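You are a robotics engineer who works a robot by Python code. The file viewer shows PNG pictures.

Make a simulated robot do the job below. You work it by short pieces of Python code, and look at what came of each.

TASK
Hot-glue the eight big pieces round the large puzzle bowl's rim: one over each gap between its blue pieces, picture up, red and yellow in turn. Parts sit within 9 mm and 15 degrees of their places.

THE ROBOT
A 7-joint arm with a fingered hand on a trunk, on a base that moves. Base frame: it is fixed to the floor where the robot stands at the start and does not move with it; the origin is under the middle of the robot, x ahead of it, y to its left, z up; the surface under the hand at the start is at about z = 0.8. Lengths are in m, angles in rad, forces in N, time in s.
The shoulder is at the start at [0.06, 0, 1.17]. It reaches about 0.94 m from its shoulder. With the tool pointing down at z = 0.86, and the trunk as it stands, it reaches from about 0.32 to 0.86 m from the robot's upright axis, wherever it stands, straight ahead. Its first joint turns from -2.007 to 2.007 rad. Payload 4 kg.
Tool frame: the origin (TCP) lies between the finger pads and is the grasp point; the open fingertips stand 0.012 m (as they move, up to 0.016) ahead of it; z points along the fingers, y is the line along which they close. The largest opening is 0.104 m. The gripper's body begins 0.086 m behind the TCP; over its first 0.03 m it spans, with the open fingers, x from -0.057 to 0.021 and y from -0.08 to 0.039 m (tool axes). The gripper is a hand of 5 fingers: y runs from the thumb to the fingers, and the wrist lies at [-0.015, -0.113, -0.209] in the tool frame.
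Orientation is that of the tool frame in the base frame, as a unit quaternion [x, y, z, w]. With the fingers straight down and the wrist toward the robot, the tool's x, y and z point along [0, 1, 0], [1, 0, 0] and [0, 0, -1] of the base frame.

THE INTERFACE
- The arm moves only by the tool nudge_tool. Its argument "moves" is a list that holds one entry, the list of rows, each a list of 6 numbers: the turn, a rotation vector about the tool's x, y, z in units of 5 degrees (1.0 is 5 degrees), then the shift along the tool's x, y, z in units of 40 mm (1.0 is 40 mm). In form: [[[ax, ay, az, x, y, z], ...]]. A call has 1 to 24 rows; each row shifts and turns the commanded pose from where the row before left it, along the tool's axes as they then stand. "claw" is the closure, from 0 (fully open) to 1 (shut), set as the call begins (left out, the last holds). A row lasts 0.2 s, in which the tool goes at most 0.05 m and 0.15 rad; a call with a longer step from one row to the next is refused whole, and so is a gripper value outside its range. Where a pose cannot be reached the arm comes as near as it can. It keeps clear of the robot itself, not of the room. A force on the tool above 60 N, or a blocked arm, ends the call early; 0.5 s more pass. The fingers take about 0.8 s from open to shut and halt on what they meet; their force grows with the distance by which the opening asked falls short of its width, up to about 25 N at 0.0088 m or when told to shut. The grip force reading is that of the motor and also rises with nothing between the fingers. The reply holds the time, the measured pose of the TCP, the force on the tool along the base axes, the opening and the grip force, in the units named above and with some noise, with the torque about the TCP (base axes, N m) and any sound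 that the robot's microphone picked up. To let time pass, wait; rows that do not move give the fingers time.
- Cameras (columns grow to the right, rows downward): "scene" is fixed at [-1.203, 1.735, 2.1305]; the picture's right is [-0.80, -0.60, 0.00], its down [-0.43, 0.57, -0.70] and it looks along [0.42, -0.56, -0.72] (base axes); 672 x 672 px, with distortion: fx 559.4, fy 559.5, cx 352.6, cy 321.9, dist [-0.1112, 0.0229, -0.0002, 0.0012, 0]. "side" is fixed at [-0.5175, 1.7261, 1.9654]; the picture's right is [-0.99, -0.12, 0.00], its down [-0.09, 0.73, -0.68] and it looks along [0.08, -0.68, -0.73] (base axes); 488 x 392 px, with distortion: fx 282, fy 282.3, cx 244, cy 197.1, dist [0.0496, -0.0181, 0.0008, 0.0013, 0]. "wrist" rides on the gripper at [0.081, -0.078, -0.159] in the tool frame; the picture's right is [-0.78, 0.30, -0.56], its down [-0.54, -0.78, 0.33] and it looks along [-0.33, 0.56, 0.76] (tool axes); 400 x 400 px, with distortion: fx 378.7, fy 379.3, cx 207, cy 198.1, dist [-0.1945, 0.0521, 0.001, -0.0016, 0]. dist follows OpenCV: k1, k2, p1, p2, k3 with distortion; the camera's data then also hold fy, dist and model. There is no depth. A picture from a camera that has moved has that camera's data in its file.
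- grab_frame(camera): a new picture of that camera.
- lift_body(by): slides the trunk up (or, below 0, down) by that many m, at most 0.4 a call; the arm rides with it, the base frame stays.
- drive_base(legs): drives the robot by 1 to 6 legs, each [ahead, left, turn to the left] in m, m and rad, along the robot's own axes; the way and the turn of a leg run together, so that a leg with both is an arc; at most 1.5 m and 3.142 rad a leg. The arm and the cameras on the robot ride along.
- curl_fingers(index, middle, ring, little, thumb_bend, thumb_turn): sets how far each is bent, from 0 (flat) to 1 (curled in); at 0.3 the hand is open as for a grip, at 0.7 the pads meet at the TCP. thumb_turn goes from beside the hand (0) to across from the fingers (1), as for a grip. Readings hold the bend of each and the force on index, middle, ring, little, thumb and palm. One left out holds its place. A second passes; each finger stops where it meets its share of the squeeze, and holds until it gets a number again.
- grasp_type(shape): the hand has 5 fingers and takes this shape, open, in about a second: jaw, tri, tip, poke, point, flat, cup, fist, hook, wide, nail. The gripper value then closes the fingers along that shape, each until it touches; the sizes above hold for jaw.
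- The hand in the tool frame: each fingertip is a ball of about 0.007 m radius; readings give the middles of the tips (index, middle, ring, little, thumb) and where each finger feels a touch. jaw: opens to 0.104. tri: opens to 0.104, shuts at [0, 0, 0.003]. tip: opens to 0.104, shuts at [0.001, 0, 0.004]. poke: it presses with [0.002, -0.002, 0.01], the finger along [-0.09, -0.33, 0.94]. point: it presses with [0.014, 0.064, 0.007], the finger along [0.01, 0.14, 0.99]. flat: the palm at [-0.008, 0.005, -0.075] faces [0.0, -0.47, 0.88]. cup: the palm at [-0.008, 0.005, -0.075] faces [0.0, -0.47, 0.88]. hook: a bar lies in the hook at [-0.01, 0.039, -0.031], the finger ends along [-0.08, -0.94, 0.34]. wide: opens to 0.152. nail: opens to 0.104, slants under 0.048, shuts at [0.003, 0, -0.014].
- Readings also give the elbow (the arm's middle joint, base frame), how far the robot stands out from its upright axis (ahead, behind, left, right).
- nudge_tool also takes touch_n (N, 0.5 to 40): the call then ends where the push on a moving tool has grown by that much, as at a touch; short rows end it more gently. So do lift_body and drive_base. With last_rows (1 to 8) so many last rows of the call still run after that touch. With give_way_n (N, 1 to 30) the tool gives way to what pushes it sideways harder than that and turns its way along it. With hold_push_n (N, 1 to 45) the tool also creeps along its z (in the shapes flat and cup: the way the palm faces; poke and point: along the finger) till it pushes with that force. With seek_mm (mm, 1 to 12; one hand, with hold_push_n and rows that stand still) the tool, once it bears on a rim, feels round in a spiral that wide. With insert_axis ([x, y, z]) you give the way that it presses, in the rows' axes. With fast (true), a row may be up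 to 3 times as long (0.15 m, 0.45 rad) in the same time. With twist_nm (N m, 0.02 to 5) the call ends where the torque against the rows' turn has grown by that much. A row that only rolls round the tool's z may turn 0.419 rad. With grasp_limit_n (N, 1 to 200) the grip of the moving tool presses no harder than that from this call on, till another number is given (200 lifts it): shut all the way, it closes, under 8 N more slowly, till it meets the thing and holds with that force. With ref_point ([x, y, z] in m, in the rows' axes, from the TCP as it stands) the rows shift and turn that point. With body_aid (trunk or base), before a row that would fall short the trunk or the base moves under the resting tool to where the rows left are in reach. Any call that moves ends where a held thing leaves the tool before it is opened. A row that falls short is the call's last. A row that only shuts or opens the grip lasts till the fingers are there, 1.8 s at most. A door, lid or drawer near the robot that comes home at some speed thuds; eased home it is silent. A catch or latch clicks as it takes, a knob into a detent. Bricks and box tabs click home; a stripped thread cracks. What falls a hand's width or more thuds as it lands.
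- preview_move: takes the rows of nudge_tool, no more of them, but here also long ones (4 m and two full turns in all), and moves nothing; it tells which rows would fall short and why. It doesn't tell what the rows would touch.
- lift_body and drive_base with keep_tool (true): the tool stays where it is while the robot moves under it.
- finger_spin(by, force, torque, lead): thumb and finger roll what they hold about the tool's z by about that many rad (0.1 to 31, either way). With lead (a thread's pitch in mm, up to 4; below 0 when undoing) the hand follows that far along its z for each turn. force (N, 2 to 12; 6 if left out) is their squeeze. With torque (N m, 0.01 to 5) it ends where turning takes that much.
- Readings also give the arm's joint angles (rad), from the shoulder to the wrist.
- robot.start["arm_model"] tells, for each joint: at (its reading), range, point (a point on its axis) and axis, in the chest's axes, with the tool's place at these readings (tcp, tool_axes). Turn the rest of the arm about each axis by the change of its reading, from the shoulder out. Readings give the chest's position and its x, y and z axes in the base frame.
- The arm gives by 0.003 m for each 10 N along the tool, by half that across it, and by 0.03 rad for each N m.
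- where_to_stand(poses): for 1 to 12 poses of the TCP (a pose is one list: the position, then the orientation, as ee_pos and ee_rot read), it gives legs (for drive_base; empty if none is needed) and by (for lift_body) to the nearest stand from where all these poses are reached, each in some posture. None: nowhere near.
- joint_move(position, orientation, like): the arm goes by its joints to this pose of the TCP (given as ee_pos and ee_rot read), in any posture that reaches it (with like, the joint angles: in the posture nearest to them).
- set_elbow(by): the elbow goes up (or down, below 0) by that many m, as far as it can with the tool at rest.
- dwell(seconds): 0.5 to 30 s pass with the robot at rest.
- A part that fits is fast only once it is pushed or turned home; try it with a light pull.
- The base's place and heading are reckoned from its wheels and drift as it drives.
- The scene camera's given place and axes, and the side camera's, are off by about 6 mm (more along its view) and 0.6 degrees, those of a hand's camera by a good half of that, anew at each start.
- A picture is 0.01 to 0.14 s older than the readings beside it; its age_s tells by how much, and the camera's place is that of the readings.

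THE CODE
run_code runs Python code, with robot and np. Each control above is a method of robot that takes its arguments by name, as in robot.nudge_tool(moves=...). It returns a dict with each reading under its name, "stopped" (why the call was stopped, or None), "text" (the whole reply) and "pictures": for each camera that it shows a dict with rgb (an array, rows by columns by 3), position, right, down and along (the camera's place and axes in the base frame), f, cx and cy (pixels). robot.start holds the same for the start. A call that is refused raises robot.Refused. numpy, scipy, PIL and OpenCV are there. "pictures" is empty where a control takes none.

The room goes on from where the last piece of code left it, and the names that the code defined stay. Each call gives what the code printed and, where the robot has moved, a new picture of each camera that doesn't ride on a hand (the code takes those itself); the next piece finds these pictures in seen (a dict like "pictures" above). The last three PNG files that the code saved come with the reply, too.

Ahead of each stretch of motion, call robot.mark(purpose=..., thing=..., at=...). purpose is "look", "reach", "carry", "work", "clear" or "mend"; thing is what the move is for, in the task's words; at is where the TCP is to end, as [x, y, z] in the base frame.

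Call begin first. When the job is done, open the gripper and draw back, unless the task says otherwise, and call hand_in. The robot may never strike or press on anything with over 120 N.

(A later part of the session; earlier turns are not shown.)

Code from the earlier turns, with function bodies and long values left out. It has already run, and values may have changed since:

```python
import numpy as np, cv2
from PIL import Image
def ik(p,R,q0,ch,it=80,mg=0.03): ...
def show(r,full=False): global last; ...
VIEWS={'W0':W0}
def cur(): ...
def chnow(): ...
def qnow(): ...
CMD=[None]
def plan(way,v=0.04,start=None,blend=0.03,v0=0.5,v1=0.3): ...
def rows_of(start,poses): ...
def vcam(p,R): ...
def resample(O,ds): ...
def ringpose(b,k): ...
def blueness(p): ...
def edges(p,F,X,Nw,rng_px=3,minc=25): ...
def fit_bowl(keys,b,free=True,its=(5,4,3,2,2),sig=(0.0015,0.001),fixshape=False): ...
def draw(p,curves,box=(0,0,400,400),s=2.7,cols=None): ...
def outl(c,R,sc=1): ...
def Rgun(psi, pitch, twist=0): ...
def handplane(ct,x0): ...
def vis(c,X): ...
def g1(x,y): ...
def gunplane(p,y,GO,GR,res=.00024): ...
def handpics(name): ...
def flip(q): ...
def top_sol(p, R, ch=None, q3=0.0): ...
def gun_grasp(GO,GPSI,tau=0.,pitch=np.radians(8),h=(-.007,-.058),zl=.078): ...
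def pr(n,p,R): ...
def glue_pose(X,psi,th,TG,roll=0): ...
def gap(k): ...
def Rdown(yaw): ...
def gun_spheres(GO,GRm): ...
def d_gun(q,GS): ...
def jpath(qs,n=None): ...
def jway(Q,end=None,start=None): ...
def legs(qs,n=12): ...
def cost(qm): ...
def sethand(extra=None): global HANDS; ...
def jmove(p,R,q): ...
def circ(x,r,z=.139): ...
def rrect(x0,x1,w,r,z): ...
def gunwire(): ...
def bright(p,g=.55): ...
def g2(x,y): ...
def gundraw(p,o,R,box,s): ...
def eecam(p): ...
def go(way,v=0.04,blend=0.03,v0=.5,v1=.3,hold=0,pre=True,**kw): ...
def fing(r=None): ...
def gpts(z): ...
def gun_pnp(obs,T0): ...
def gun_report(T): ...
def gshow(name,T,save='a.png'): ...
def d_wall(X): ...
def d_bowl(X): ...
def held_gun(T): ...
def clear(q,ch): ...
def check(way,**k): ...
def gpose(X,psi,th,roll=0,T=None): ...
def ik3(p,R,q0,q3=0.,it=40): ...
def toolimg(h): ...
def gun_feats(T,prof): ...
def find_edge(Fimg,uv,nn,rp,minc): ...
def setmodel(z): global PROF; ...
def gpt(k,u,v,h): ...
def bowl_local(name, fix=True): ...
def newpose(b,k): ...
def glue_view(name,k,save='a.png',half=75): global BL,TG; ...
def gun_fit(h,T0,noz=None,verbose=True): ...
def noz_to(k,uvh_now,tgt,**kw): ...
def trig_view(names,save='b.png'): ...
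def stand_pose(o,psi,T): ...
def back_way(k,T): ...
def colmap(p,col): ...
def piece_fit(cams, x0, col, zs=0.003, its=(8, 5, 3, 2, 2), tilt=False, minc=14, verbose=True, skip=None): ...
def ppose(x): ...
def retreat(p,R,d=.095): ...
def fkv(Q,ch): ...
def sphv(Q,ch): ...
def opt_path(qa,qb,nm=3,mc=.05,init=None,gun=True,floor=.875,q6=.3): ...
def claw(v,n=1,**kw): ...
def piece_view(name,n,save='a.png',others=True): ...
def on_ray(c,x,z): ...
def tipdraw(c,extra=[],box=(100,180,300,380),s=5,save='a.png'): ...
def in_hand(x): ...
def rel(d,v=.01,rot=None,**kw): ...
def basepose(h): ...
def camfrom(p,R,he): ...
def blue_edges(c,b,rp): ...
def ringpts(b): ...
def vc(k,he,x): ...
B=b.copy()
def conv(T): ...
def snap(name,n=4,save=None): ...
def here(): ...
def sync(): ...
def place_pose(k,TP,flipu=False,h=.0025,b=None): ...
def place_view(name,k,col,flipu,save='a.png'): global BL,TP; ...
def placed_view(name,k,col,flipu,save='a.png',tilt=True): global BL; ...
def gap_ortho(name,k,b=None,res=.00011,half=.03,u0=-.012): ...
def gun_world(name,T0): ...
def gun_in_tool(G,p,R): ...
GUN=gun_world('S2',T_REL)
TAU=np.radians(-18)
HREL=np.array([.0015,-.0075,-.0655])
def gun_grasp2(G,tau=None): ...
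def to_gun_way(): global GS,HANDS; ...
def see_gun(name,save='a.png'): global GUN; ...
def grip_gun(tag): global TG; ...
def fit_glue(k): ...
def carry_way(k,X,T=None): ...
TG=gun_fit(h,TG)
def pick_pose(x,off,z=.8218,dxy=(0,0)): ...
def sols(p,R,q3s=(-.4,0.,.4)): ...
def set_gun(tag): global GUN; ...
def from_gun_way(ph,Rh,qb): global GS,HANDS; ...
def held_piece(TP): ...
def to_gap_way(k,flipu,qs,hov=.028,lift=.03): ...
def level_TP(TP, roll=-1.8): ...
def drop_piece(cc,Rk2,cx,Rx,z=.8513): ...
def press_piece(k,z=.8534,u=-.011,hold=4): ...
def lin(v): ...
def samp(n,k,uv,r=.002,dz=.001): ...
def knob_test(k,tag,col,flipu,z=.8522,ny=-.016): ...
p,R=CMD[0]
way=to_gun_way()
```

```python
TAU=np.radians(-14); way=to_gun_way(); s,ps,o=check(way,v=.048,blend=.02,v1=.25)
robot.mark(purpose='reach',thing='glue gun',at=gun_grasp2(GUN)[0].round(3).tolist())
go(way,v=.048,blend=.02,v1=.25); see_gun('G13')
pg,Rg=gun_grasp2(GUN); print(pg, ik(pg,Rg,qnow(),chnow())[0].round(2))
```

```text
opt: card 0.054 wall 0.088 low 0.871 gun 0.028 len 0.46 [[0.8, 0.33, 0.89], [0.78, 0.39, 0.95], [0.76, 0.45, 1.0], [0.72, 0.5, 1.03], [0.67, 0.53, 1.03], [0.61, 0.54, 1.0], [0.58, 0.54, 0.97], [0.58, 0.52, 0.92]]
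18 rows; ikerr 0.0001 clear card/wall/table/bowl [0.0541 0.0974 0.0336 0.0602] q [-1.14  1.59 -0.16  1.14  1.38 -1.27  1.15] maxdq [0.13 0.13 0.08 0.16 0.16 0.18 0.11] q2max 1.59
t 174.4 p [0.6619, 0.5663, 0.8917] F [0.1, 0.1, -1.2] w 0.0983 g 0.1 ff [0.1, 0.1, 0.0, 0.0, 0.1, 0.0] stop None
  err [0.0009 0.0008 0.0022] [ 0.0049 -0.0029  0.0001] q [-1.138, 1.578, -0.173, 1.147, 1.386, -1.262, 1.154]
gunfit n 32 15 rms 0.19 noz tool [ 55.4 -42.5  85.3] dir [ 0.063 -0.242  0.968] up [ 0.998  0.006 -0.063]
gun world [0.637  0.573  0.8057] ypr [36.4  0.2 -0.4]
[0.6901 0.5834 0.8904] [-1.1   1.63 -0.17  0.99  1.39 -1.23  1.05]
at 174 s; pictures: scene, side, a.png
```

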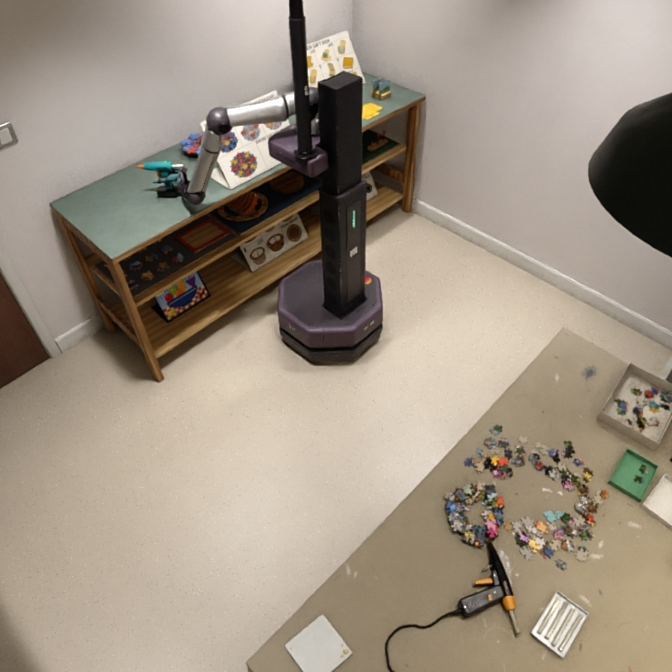

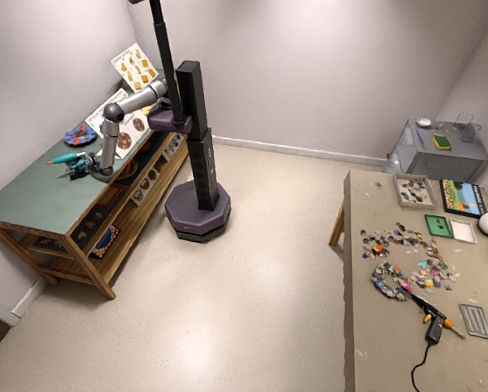

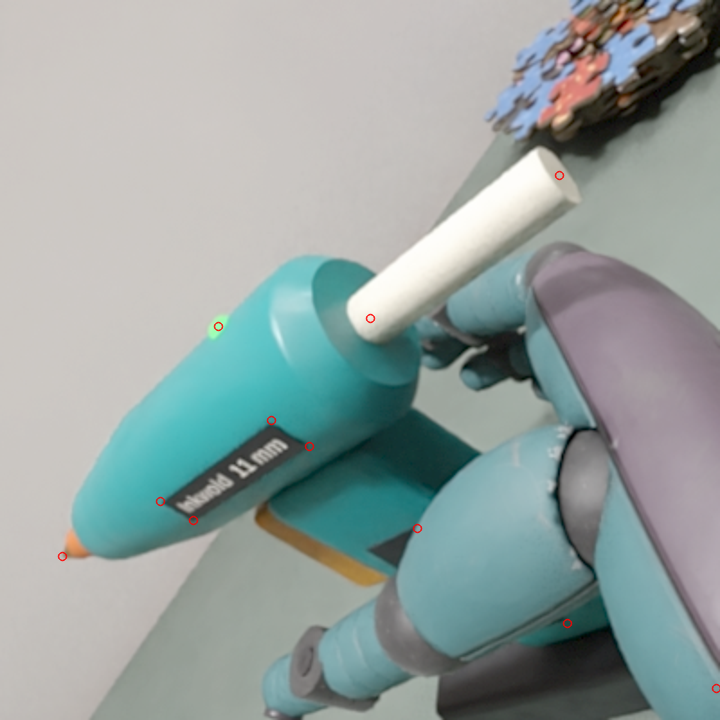

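```python
HREL[0]=-.003
grip_gun('G14')
def tips_gun(T=None):
    T=T or TG; tips=(np.array(last['fingertips'])-T[0])@T[1]
    print('tau %.1f'%np.degrees(np.arctan2(T[1][1,0],T[1][2,0])),'pitch %.1f'%np.degrees(np.arcsin(T[1][0,0])),'tips in gun',(tips*1e3).round(1).tolist())
tips_gun()
Image.fromarray(draw(bright(toolimg(VIEWS['G14'])),[],(0,0,400,400),1.8)).save('a.png')
```

```text
t 175.8 p [0.6878, 0.5815, 0.8909] F [-0.8, -0.7, -0.7] w 0.0983 g 0.1 ff [0.0, 0.0, 0.0, 0.0, 0.1, 0.5] stop None
  err [-0.0022 -0.0019  0.0015] [ 0.0049 -0.0028 -0.0011] q [-1.098, 1.625, -0.171, 0.998, 1.388, -1.234, 1.058]
t 177.2 p [0.6879, 0.5817, 0.8907] F [-0.7, -0.4, 0.7] w 0.0509 g 0.5 ff [0.0, 0.0, 0.0, 0.1, 0.1, 0.7] stop None
  t 177.2 bend [0.7, 0.73, 0.72, 0.71, 0.34, 0.98] ff [0.0, 0.0, 0.0, 0.1, 0.1, 0.7] F [-0.44, -0.18, 0.35] tq [0.0, 0.01, -0.01] 
   tips [[0.0066, 0.0061, 0.0041], [-0.0107, 0.0069, -0.0054], [-0.0282, 0.0049, -0.0051], [-0.0411, 0.0077, -0.0122], [-0.0011, -0.0598, 0.0015]]
t 178.7 p [0.6906, 0.5822, 0.8889] F [1.5, -0.1, 0.2] w 0.0363 g 7.0 ff [0.1, 0.0, 0.1, 6.3, 4.8, 3.1] stop None
  t 178.7 bend [0.78, 0.78, 0.89, 0.85, 0.33, 0.98] ff [0.1, 0.0, 0.1, 6.3, 4.8, 3.1] F [0.01, -0.62, 0.44] tq [-0.09, -0.13, 0.03] 
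   tips [[0.0039, -0.0106, -0.0096], [-0.01, -0.0067, -0.0121], [-0.0218, -0.0241, -0.0399], [-0.032, -0.0202, -0.0336], [0.0003, -0.0589, 0.0019]] 
   touch: [-, -, -, [-0.041, -0.0021, -0.0439], [0.0095, -0.0193, -0.0758]]
t 179.8 p [0.6904, 0.5824, 0.8885] F [1.0, -1.0, 0.4] w 0.0341 g 9.6 ff [0.0, 0.1, 8.5, 0.2, 3.2, 6.7] stop None
  t 179.8 bend [0.79, 0.78, 0.92, 0.84, 0.35, 0.99] ff [0.0, 0.1, 8.5, 0.2, 3.2, 6.7] F [0.2, -0.08, 0.22] tq [0.05, -0.14, -0.05] 
   tips [[0.0037, -0.011, -0.0121], [-0.01, -0.0067, -0.0121], [-0.0235, -0.0219, -0.047], [-0.0337, -0.016, -0.0357], [-0.0009, -0.0575, 0.0025]] 
   touch: [-, -, [-0.0239, -0.0201, -0.0493], -, [0.0102, -0.0204, -0.0738]]
t 180.6 p [0.6907, 0.5823, 0.8886] F [0.8, -1.7, -0.1] w 0.0344 g 20.0 ff [0.0, 0.0, 10.5, 11.6, 4.4, 13.1] stop None
  t 180.6 bend [0.79, 0.78, 0.92, 0.89, 0.35, 0.99] ff [0.0, 0.0, 10.5, 11.6, 4.4, 13.1] F [0.48, -0.55, -0.1] tq [0.01, -0.26, 0.04] 
   tips [[0.0037, -0.011, -0.0121], [-0.01, -0.0067, -0.0121], [-0.0224, -0.0219, -0.047], [-0.0319, -0.0205, -0.0441], [-0.0009, -0.0575, 0.0025]] 
   touch: [-, -, [-0.0236, -0.02, -0.0497], [-0.0407, -0.0021, -0.0456], [0.0097, -0.021, -0.0746]]
gunfit n 32 15 rms 0.16 noz tool [ 54.7 -55.1  44.5] dir [ 0.057 -0.37   0.927] up [ 0.998  0.015 -0.055]
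tool: noz [ 54.7 -55.1  44.5] handle top/bot [ 12.3  -9.6 -68.8] [-47.8  -9.3 -68.2] trig [  2.4 -23.1 -34.7]
world: o [0.6318 0.5729 0.805 ] ypr [44.1  0.6 -0. ] noz [0.7136 0.6524 0.9393]
tau -21.8 pitch 3.3 tips in gun [[41.1, -19.6, 88.2], [38.7, -23.5, 74.6], [11.3, 3.6, 64.0], [12.9, 1.3, 54.3], [71.6, 18.2, 82.2]]
at 181 s; pictures: scene, side, a.png
```

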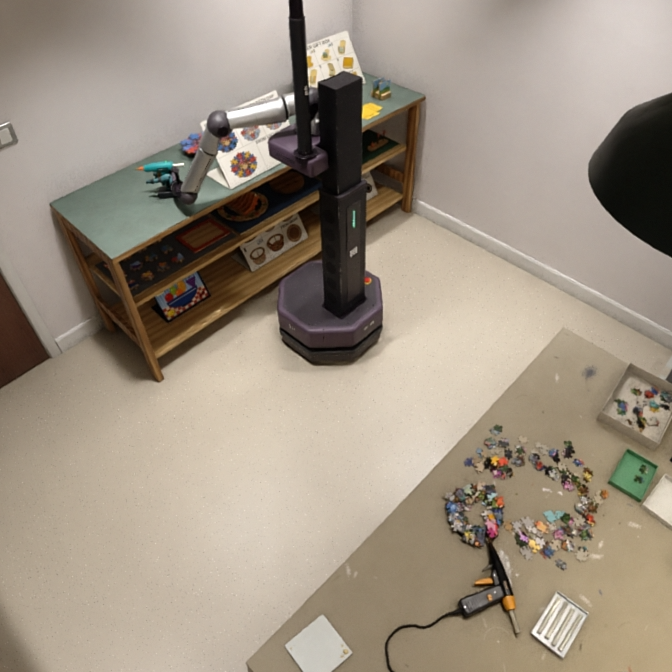

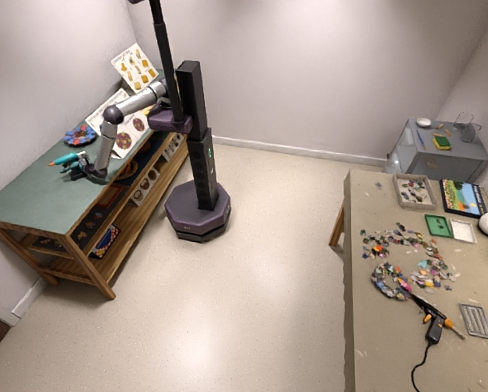

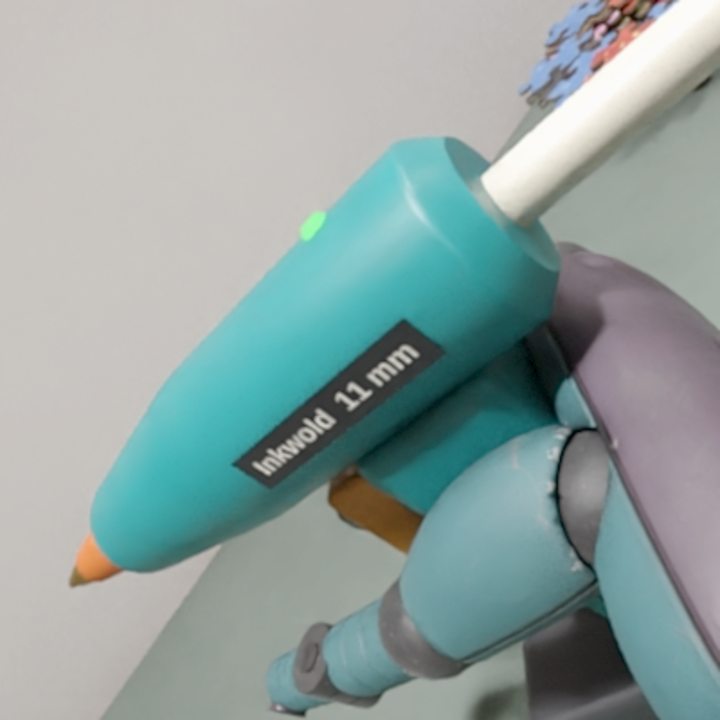

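```python
from PIL import ImageDraw
S=12; im=Image.new('RGB',(100*S,100*S),'white'); d=ImageDraw.Draw(im); cc,Rk=newpose(B,2)
def toim(X): L=(X-cc)@Rk*1e3; return [((50-v)*S,(50-u)*S) for u,v,_ in L]
for j in range(8): d.polygon(toim(outl(*ringpose(B,j),B[6])),fill=(150,190,255))
for j in (1,3): d.line(toim(outl(*newpose(B,j),B[6])),fill=(200,180,0),width=3)
d.line(toim(outl(cc,Rk,B[6])),fill=(255,0,0),width=3)
for t in range(-50,51,5):
    d.line([((50-t)*S,0),((50-t)*S,100*S)],fill=(0,0,0) if t%10==0 else (170,170,170)); d.line([(0,(50-t)*S),(100*S,(50-t)*S)],fill=(0,0,0) if t%10==0 else (170,170,170))
    if t%10==0: d.text(((50-t)*S+2,2),'v%d'%t,fill='black'); d.text((2,(50-t)*S+2),'u%d'%t,fill='black')
im.save('a.png')
sync(); ch=chnow(); sethand(held_gun(TG))
way=carry_way(2,gpt(2,-.024,.012,.016)); s,ps,o=check(way,blend=.04,v=.042)
```

```text
18 rows; ikerr 0.0001 clear card/wall/table/bowl [0.0573 0.1122 0.0272 0.0127] q [-0.33  1.31  0.13  0.86  2.17 -1.36 -1.16] maxdq [0.07 0.1  0.04 0.1  0.09 0.08 0.2 ] q2max 1.55
at 181 s; pictures: a.png
```

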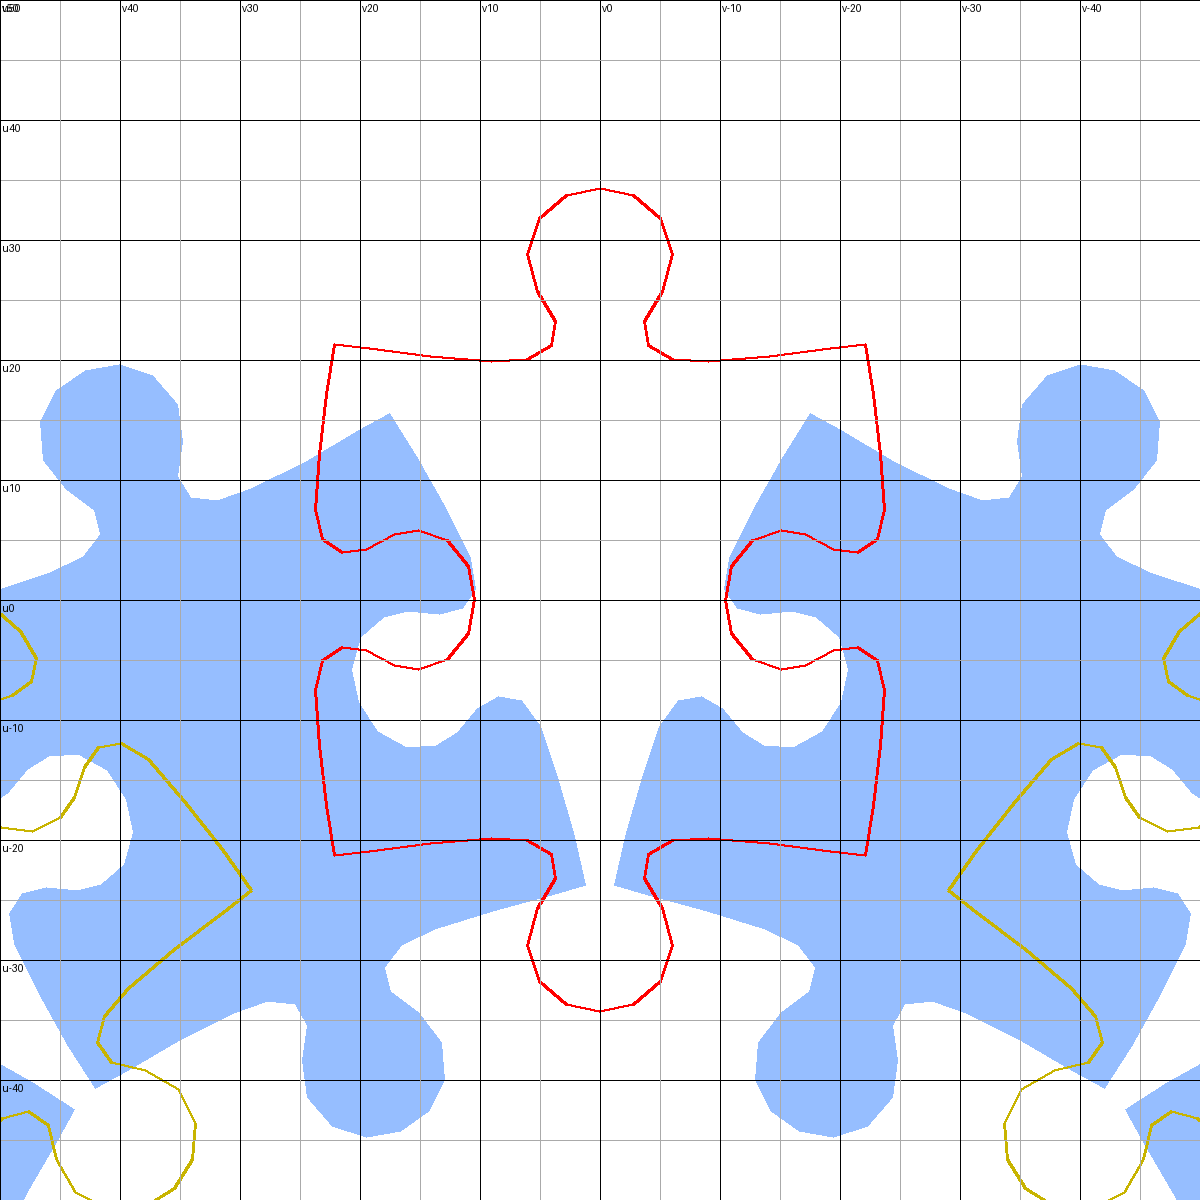

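```python
way=carry_way(2,gpt(2,-.024,-.017,.016)); s,ps,o=check(way,blend=.04,v=.042)
robot.mark(purpose='carry',thing='glue gun',at=way[-1][0].round(3).tolist())
go(way,blend=.04,v=.042); fing(); sync()
uvh=glue_view('g2j',2); tips_gun()
```

```text
18 rows; ikerr 0.0001 clear card/wall/table/bowl [0.0573 0.0856 0.0271 0.0127] q [-0.34  1.42  0.14  0.64  2.17 -1.43 -1.26] maxdq [0.07 0.1  0.04 0.13 0.09 0.1  0.2 ] q2max 1.56
t 184.9 p [0.7698, 0.2222, 0.9146] F [-0.2, -1.5, -3.4] w 0.0344 g 18.1 ff [0.1, 0.0, 10.7, 11.4, 2.1, 13.3] stop None
  err [-0.0027  0.0012 -0.0011] [-0.0041  0.0029 -0.0003] q [-0.335, 1.414, 0.145, 0.651, 2.159, -1.431, -1.248]
   ['touch: [-, -, [-0.0242, -0.0202, -0.0502], [-0.0394, -0.0034, -0.045], [0.0094, -0.0191, -0.0731]]']
  t 184.9 bend [0.79, 0.78, 0.92, 0.89, 0.35, 0.99] ff [0.1, 0.0, 10.7, 11.4, 2.1, 13.3] F [-0.2, -1.5, -3.4] tq [-0.04, -0.14, -0.04] 
   tips [[0.0037, -0.011, -0.0121], [-0.01, -0.0067, -0.0121], [-0.0229, -0.0217, -0.0488], [-0.0326, -0.0208, -0.0464], [-0.0009, -0.0575, 0.0025]] 
   touch: [-, -, [-0.0242, -0.0202, -0.0502], [-0.0394, -0.0034, -0.045], [0.0094, -0.0191, -0.0731]]
gunfit n 29 15 rms 0.41 noz tool [ 53.5 -55.5  44.2] dir [ 0.044 -0.379  0.924] up [ 0.998  0.051 -0.027]
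bowl local d(mm) [-1.4 -0.3 -0.3] dphi -0.01 n 450 med 0.35
nozzle in gap frame (u,v,h) mm [-22.9 -15.3  15.3]
tau -22.3 pitch 2.5 tips in gun [[41.7, -21.6, 89.5], [39.5, -26.1, 76.0], [10.7, 1.3, 63.4], [12.1, -0.8, 53.7], [72.6, 15.6, 82.1]]
at 185 s; pictures: scene, side, a.png
```

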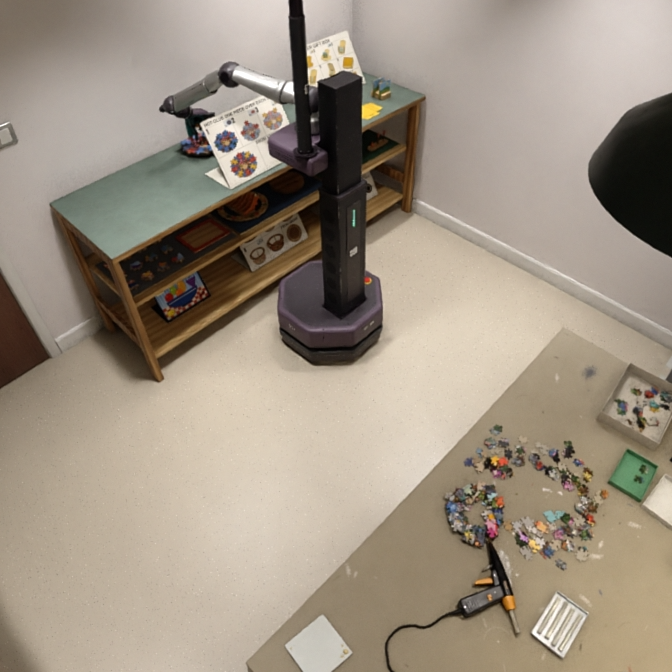

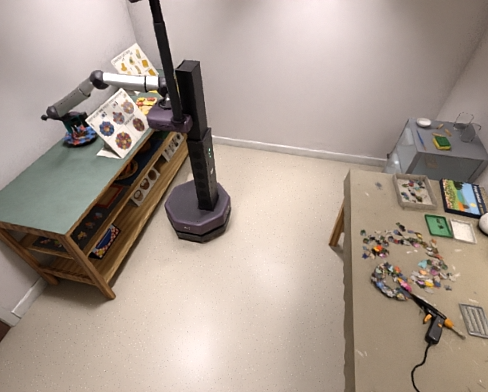

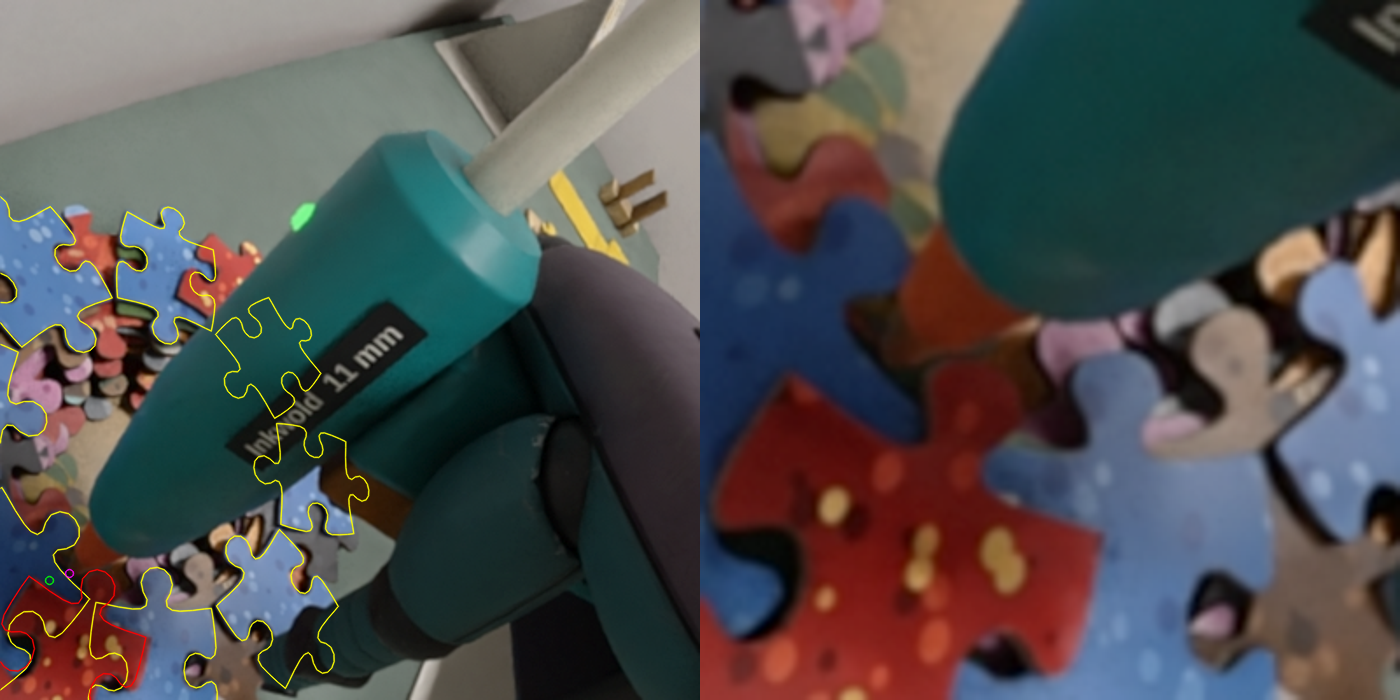

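```python
tgt=np.array([-.0258,-.015,.0058])
robot.mark(purpose='work',thing='glue at the red piece on gap 2',at=(CMD[0][0]+newpose(B,2)[1]@(tgt-uvh)).round(3).tolist())
noz_to(2,uvh,tgt,v=.008,v0=.8,v1=.5)
show(robot.curl_fingers(index=1,middle=1,ring=.93,little=.88)); fing()
uvh=glue_view('g2k',2); tips_gun(); trig_view(['g2j','g2c','g2k'])
```

```text
t 185.7 p [0.7708, 0.2178, 0.906] F [0.0, 0.3, -4.0] w 0.0344 g 18.4 ff [0.1, 0.0, 10.6, 11.5, 2.0, 13.3] stop None
  err [-0.0001 -0.0008  0.0008] [0.0061 0.0024 0.    ] q [-0.33, 1.431, 0.148, 0.642, 2.157, -1.422, -1.248]
   ['touch: [-, -, [-0.0236, -0.0202, -0.0499], [-0.0402, -0.0026, -0.0459], [0.0087, -0.0212, -0.0729]]']
t 187.2 p [0.7708, 0.2177, 0.9057] F [-0.3, -0.2, -4.5] w 0.0363 g 24.4 ff [3.4, 6.4, 14.1, 1.2, 7.1, 16.1] stop None
  t 187.2 bend [0.86, 0.86, 0.91, 0.88, 0.34, 1.0] ff [3.4, 6.4, 14.1, 1.2, 7.1, 16.1] F [0.04, 0.08, -3.64] tq [-0.09, -0.12, -0.01] 
   tips [[0.0048, -0.0168, -0.0274], [-0.0102, -0.0195, -0.029], [-0.0239, -0.0171, -0.0457], [-0.0338, -0.0196, -0.0432], [-0.0009, -0.0575, 0.0025]] 
   touch: [[0.0026, -0.0171, -0.0331], [-0.0092, -0.0185, -0.0329], [-0.0241, -0.0151, -0.0491], [-0.0355, -0.0048, -0.0413], [0.0076, -0.0222, -0.0712]]
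gunfit n 26 15 rms 0.33 noz tool [ 56.3 -59.6  40.8] dir [ 0.067 -0.418  0.906] up [ 0.997  0.058 -0.048]
bowl local d(mm) [-0.5 -0.9  0.5] dphi -0.06 n 440 med 0.33
nozzle in gap frame (u,v,h) mm [-20.9 -18.    8.3]
tau -24.8 pitch 3.9 tips in gun [[29.6, -11.8, 89.7], [28.3, -9.2, 74.6], [11.2, -4.8, 61.9], [13.9, -3.9, 51.8], [73.3, 12.3, 80.2]]
at 187 s; pictures: scene, side, a.png, b.png
```

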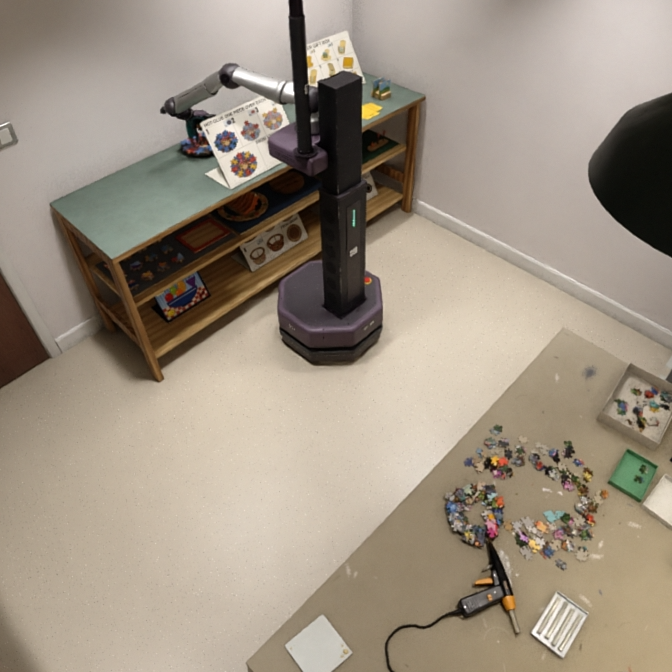

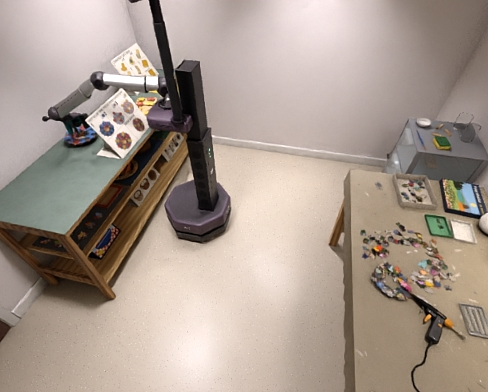

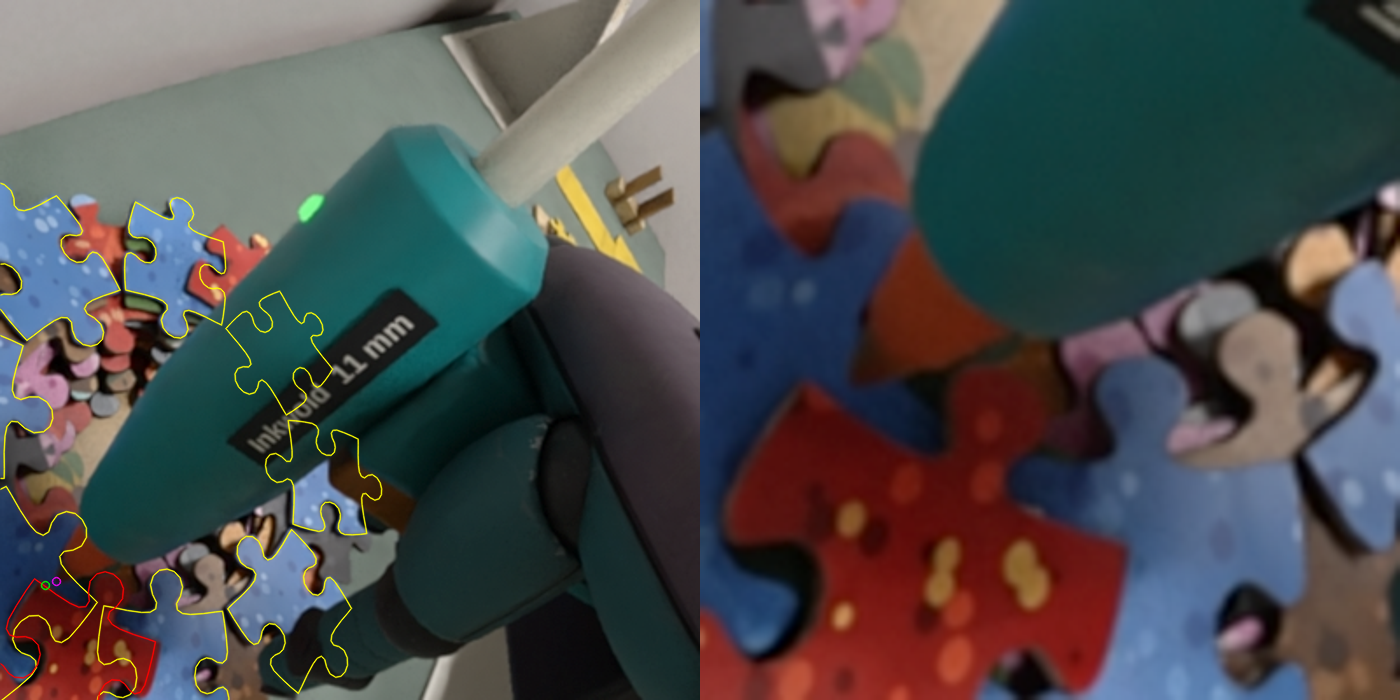

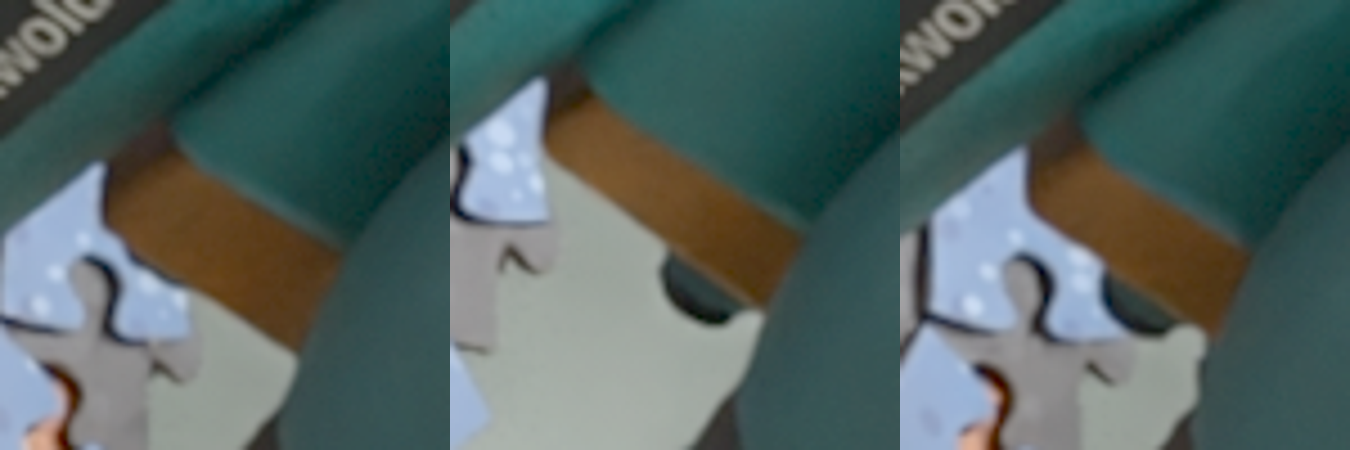

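```python
noz_to(2,uvh,[-.022,-.018,.0062],v=.008,v0=.9,v1=.7); fing()
show(robot.curl_fingers(index=1,middle=1,ring=.93,little=.875)); fing()
uvh=glue_view('g2l',2); tips_gun(); trig_view(['g2j','g2c','g2l'])
```

```text
t 187.9 p [0.7704, 0.2171, 0.9025] F [0.1, 0.2, -4.0] w 0.0366 g 26.4 ff [5.2, 5.4, 15.3, 1.3, 8.4, 16.8] stop None
  err [-0.0008 -0.0004 -0.0006] [0.0061 0.0024 0.    ] q [-0.328, 1.438, 0.148, 0.637, 2.155, -1.421, -1.248]
   ['touch: [[0.0038, -0.0167, -0.0343], [-0.0104, -0.0178, -0.0344], [-0.0241, -0.0159, -0.0489], [-0.0358, -0.0044, -0.0423], [0.0078, -0.0224, -0.0713]]']
  t 187.9 bend [0.87, 0.87, 0.92, 0.88, 0.34, 1.0] ff [5.2, 5.4, 15.3, 1.3, 8.4, 16.8] F [0.1, 0.2, -4.0] tq [-0.08, -0.14, -0.01] 
   tips [[0.0041, -0.0167, -0.0299], [-0.0094, -0.0208, -0.0293], [-0.0232, -0.0192, -0.047], [-0.0329, -0.0196, -0.043], [-0.0009, -0.0575, 0.0025]] 
   touch: [[0.0038, -0.0167, -0.0343], [-0.0104, -0.0178, -0.0344], [-0.0241, -0.0159, -0.0489], [-0.0358, -0.0044, -0.0423], [0.0078, -0.0224, -0.0713]]
t 188.8 p [0.7704, 0.217, 0.9025] F [-0.3, -0.1, -4.3] w 0.0384 g 26.0 ff [6.1, 5.4, 14.5, 0.0, 6.5, 18.9] stop None
  t 188.8 bend [0.87, 0.87, 0.91, 0.87, 0.34, 1.0] ff [6.1, 5.4, 14.5, 0.0, 6.5, 18.9] F [0.11, -0.19, -3.93] tq [-0.08, -0.13, -0.02] 
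   tips [[0.0047, -0.0161, -0.0298], [-0.0097, -0.019, -0.0298], [-0.0244, -0.0164, -0.0468], [-0.0333, -0.0193, -0.0402], [-0.0009, -0.0575, 0.0025]] 
   touch: [[0.0033, -0.0166, -0.0344], [-0.0098, -0.017, -0.0337], [-0.0251, -0.016, -0.0484], -, [0.0088, -0.0221, -0.0709]]
gunfit n 28 13 rms 0.42 noz tool [ 56.6 -58.7  40.7] dir [ 0.069 -0.412  0.909] up [ 0.997  0.058 -0.05 ]
bowl local d(mm) [-1.  -1.2 -0.6] dphi -0.01 n 434 med 0.33
nozzle in gap frame (u,v,h) mm [-22.9 -18.5   6.5]
tau -24.4 pitch 4.0 tips in gun [[27.6, -11.2, 89.6], [27.8, -9.1, 75.0], [10.3, -4.9, 61.4], [16.8, -5.2, 52.0], [73.6, 12.8, 80.0]]
at 189 s; pictures: scene, side, a.png, b.png
```

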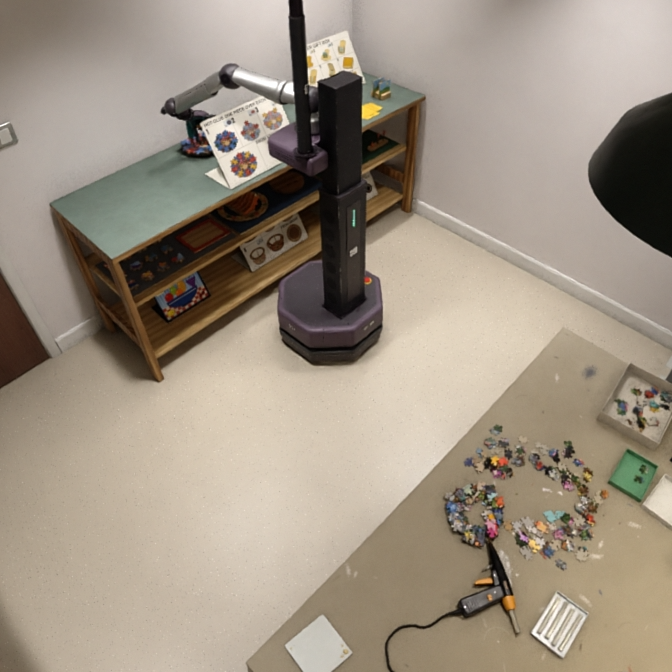

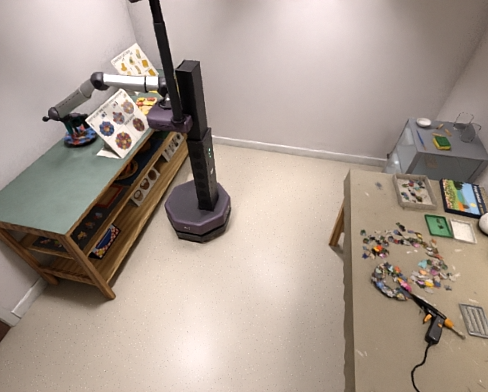

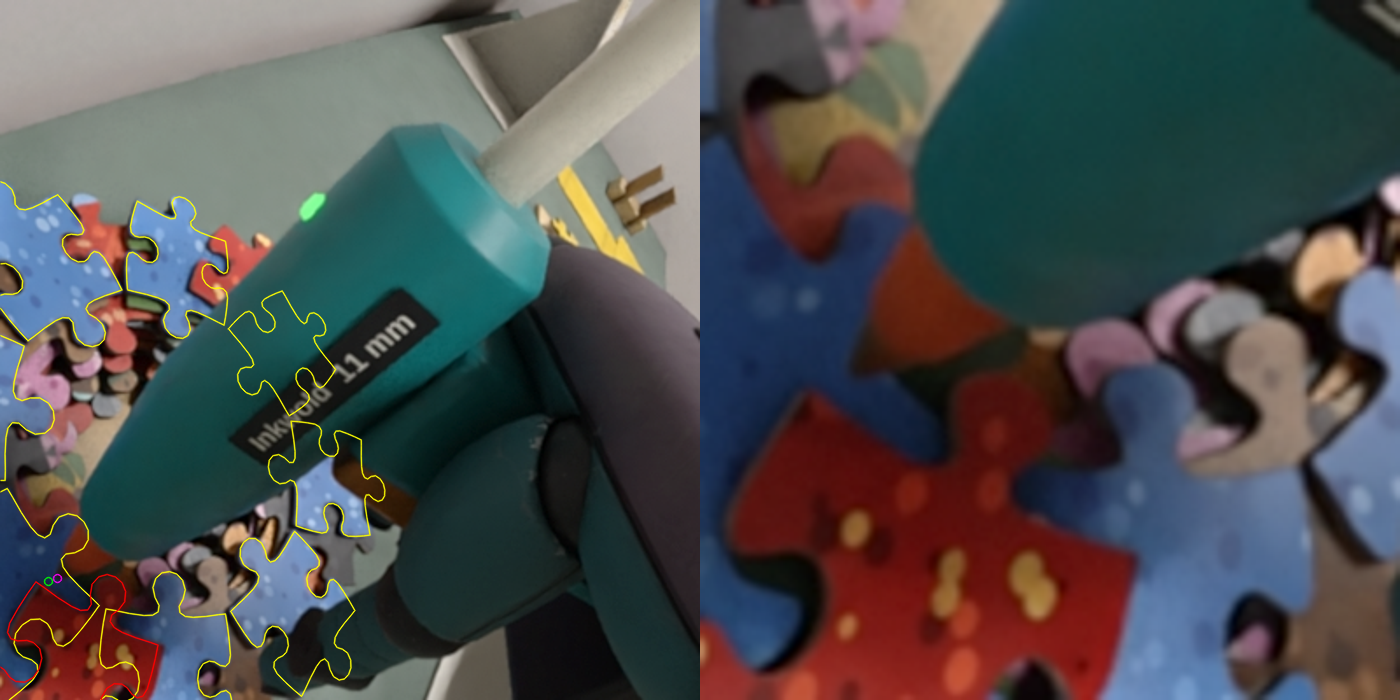

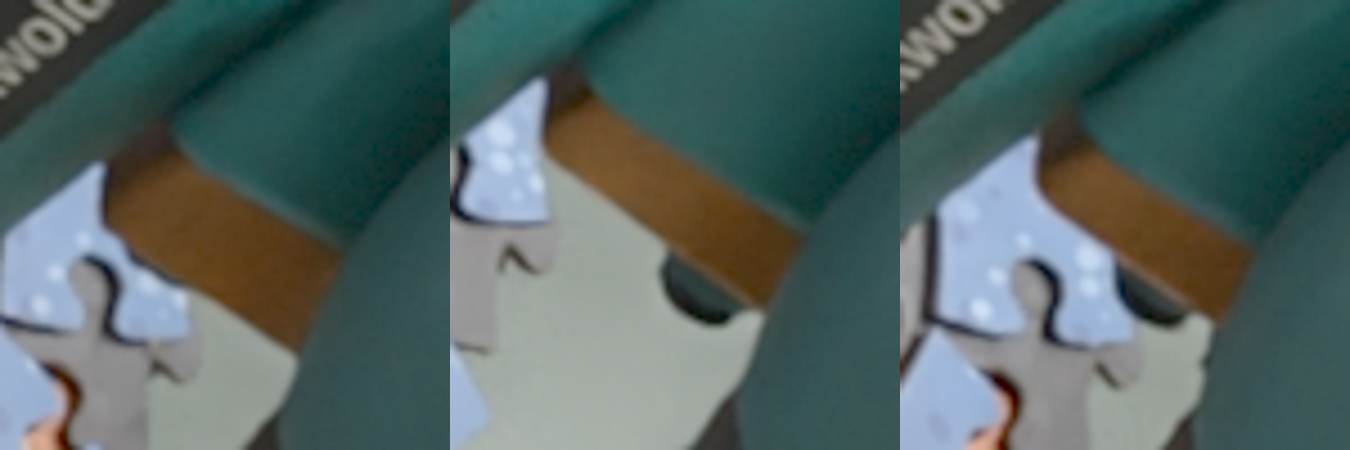

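```python
noz_to(2,uvh,[-.0218,-.018,.0062],v=.008,v0=.9,v1=.7); fing()
uvh=glue_view('g2m',2); tips_gun(); trig_view(['g2j','g2c','g2m'])
```

```text
t 189.5 p [0.7698, 0.2196, 0.9033] F [-0.1, 0.8, -3.7] w 0.0384 g 25.0 ff [6.1, 5.5, 14.5, 0.1, 6.6, 18.8] stop None
  err [-0.0007  0.0011  0.0005] [0.0061 0.0024 0.    ] q [-0.33, 1.438, 0.148, 0.635, 2.155, -1.422, -1.246]
   ['touch: [[0.0026, -0.0162, -0.0347], [-0.0097, -0.0173, -0.0338], [-0.0251, -0.0162, -0.05], -, [0.0084, -0.022, -0.0703]]']
  t 189.5 bend [0.87, 0.87, 0.92, 0.87, 0.34, 1.0] ff [6.1, 5.5, 14.5, 0.1, 6.6, 18.8] F [-0.1, 0.8, -3.7] tq [-0.06, -0.14, -0.04] 
   tips [[0.0047, -0.0161, -0.0298], [-0.0097, -0.019, -0.0298], [-0.0244, -0.0164, -0.0468], [-0.0333, -0.0193, -0.0402], [-0.0009, -0.0575, 0.0025]] 
   touch: [[0.0026, -0.0162, -0.0347], [-0.0097, -0.0173, -0.0338], [-0.0251, -0.0162, -0.05], -, [0.0084, -0.022, -0.0703]]
gunfit n 30 15 rms 0.54 noz tool [ 56.8 -58.9  40.4] dir [ 0.071 -0.412  0.909] up [ 0.997  0.068 -0.046]
bowl local d(mm) [-1.4 -0.  -0.4] dphi -0.12 n 440 med 0.33
nozzle in gap frame (u,v,h) mm [-21.1 -18.6   6.4]
tau -24.4 pitch 4.0 tips in gun [[27.8, -11.9, 89.6], [27.9, -9.9, 75.1], [10.4, -5.9, 61.4], [16.9, -6.3, 52.0], [73.8, 12.0, 79.7]]
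at 189 s; pictures: scene, side, a.png, b.png
```

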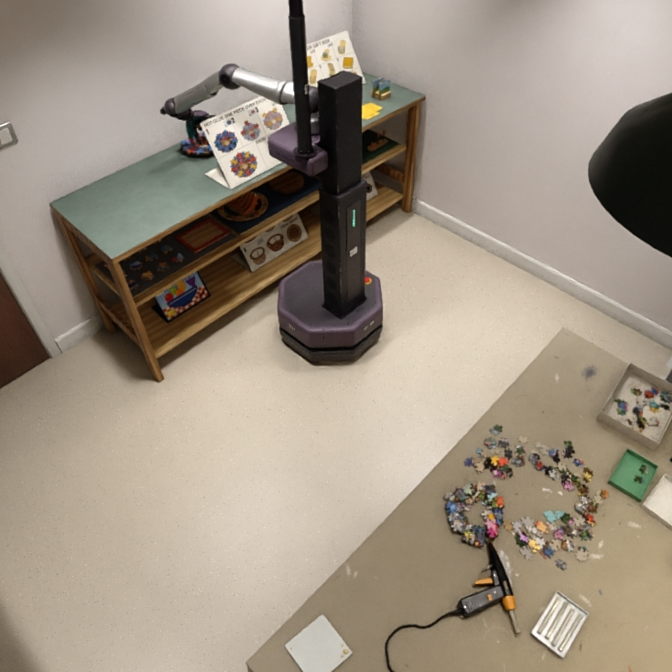

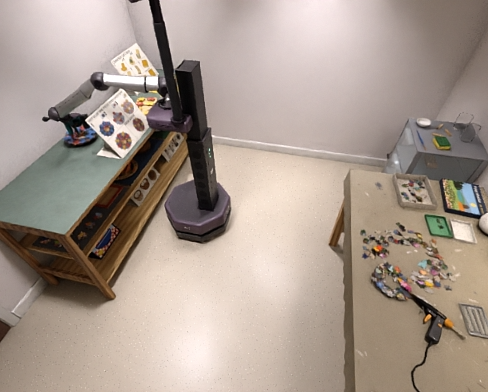

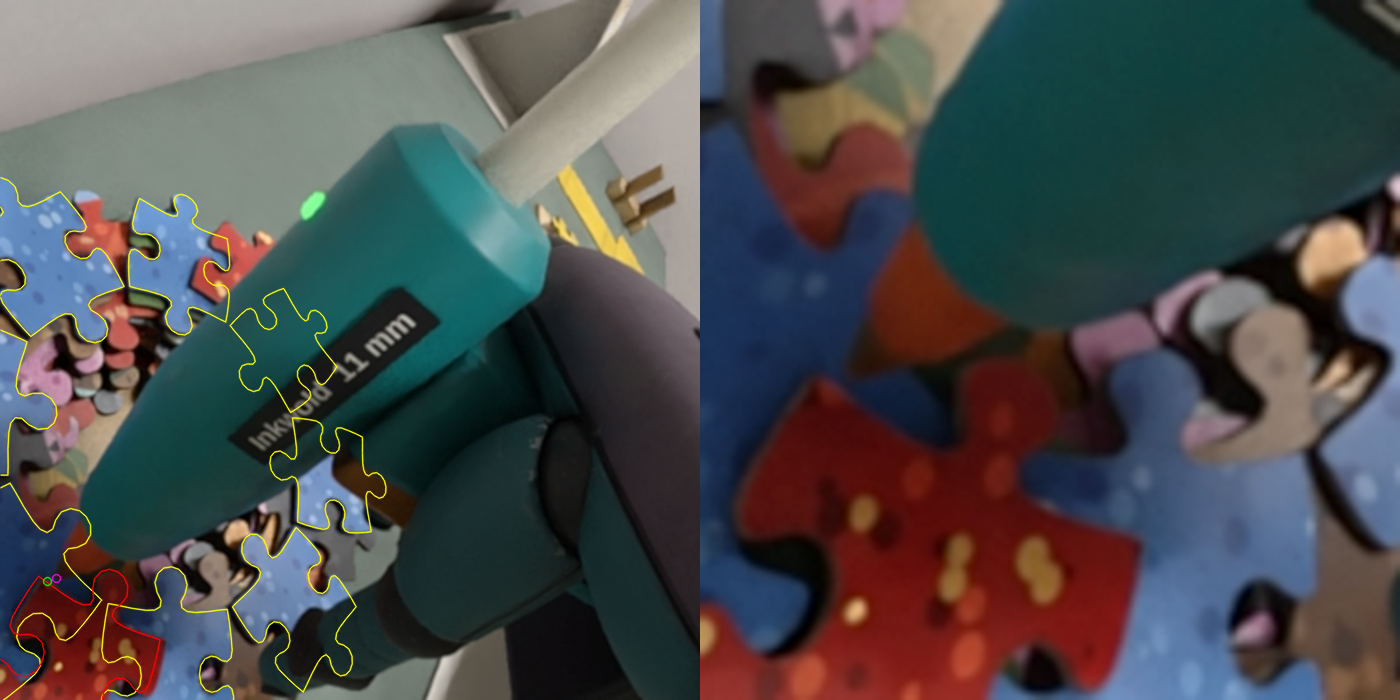

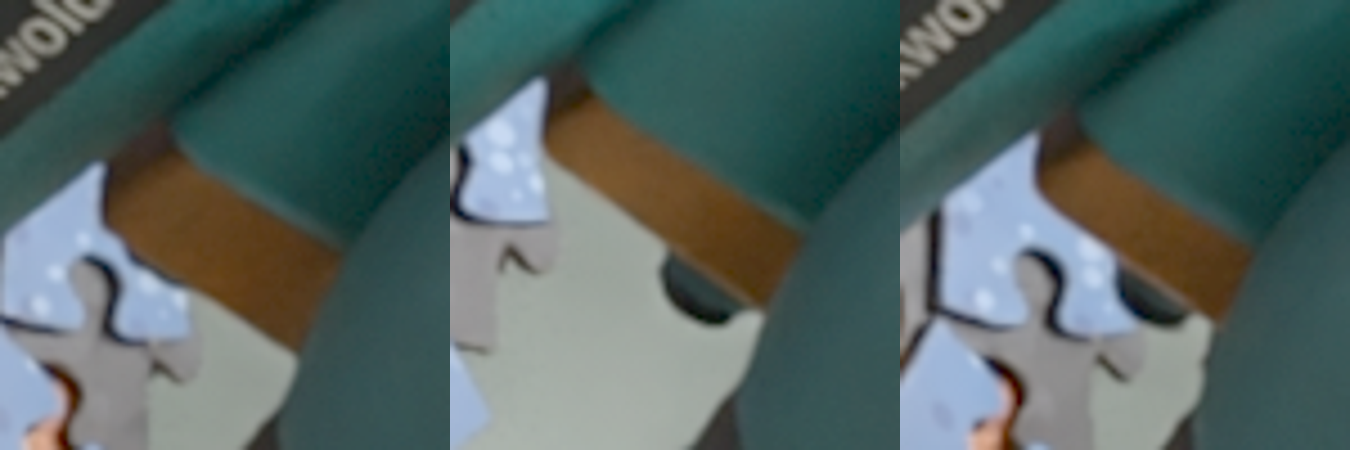

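```python
show(robot.curl_fingers(index=1,middle=1)); fing()
uvh=glue_view('g2n',2); tips_gun(); trig_view(['g2j','g2c','g2n'])
```

```text
t 190.3 p [0.7697, 0.2197, 0.9035] F [0.6, 0.5, -3.9] w 0.0391 g 27.2 ff [6.9, 6.1, 14.4, 0.0, 6.5, 20.4] stop None
  t 190.3 bend [0.87, 0.87, 0.91, 0.87, 0.34, 1.0] ff [6.9, 6.1, 14.4, 0.0, 6.5, 20.4] F [0.04, 0.2, -3.19] tq [-0.1, -0.15, 0.01] 
   tips [[0.0044, -0.0161, -0.0316], [-0.0096, -0.019, -0.0306], [-0.0242, -0.0173, -0.0457], [-0.0333, -0.0193, -0.0402], [-0.0009, -0.0575, 0.0025]] 
   touch: [[0.0044, -0.0166, -0.0356], [-0.0106, -0.0176, -0.0353], [-0.0258, -0.0151, -0.0498], -, [0.0074, -0.0214, -0.0709]]
gunfit n 29 14 rms 0.46 noz tool [ 57.1 -58.4  40.5] dir [ 0.072 -0.408  0.91 ] up [ 0.997  0.063 -0.051]
bowl local d(mm) [-1.4 -0.1 -0.4] dphi -0.11 n 445 med 0.34
nozzle in gap frame (u,v,h) mm [-21.3 -18.8   6.6]
tau -24.1 pitch 4.1 tips in gun [[26.2, -10.8, 89.2], [27.2, -9.1, 75.0], [11.7, -5.0, 61.3], [16.9, -5.8, 51.9], [73.7, 12.6, 79.6]]
at 190 s; pictures: scene, side, a.png, b.png
```

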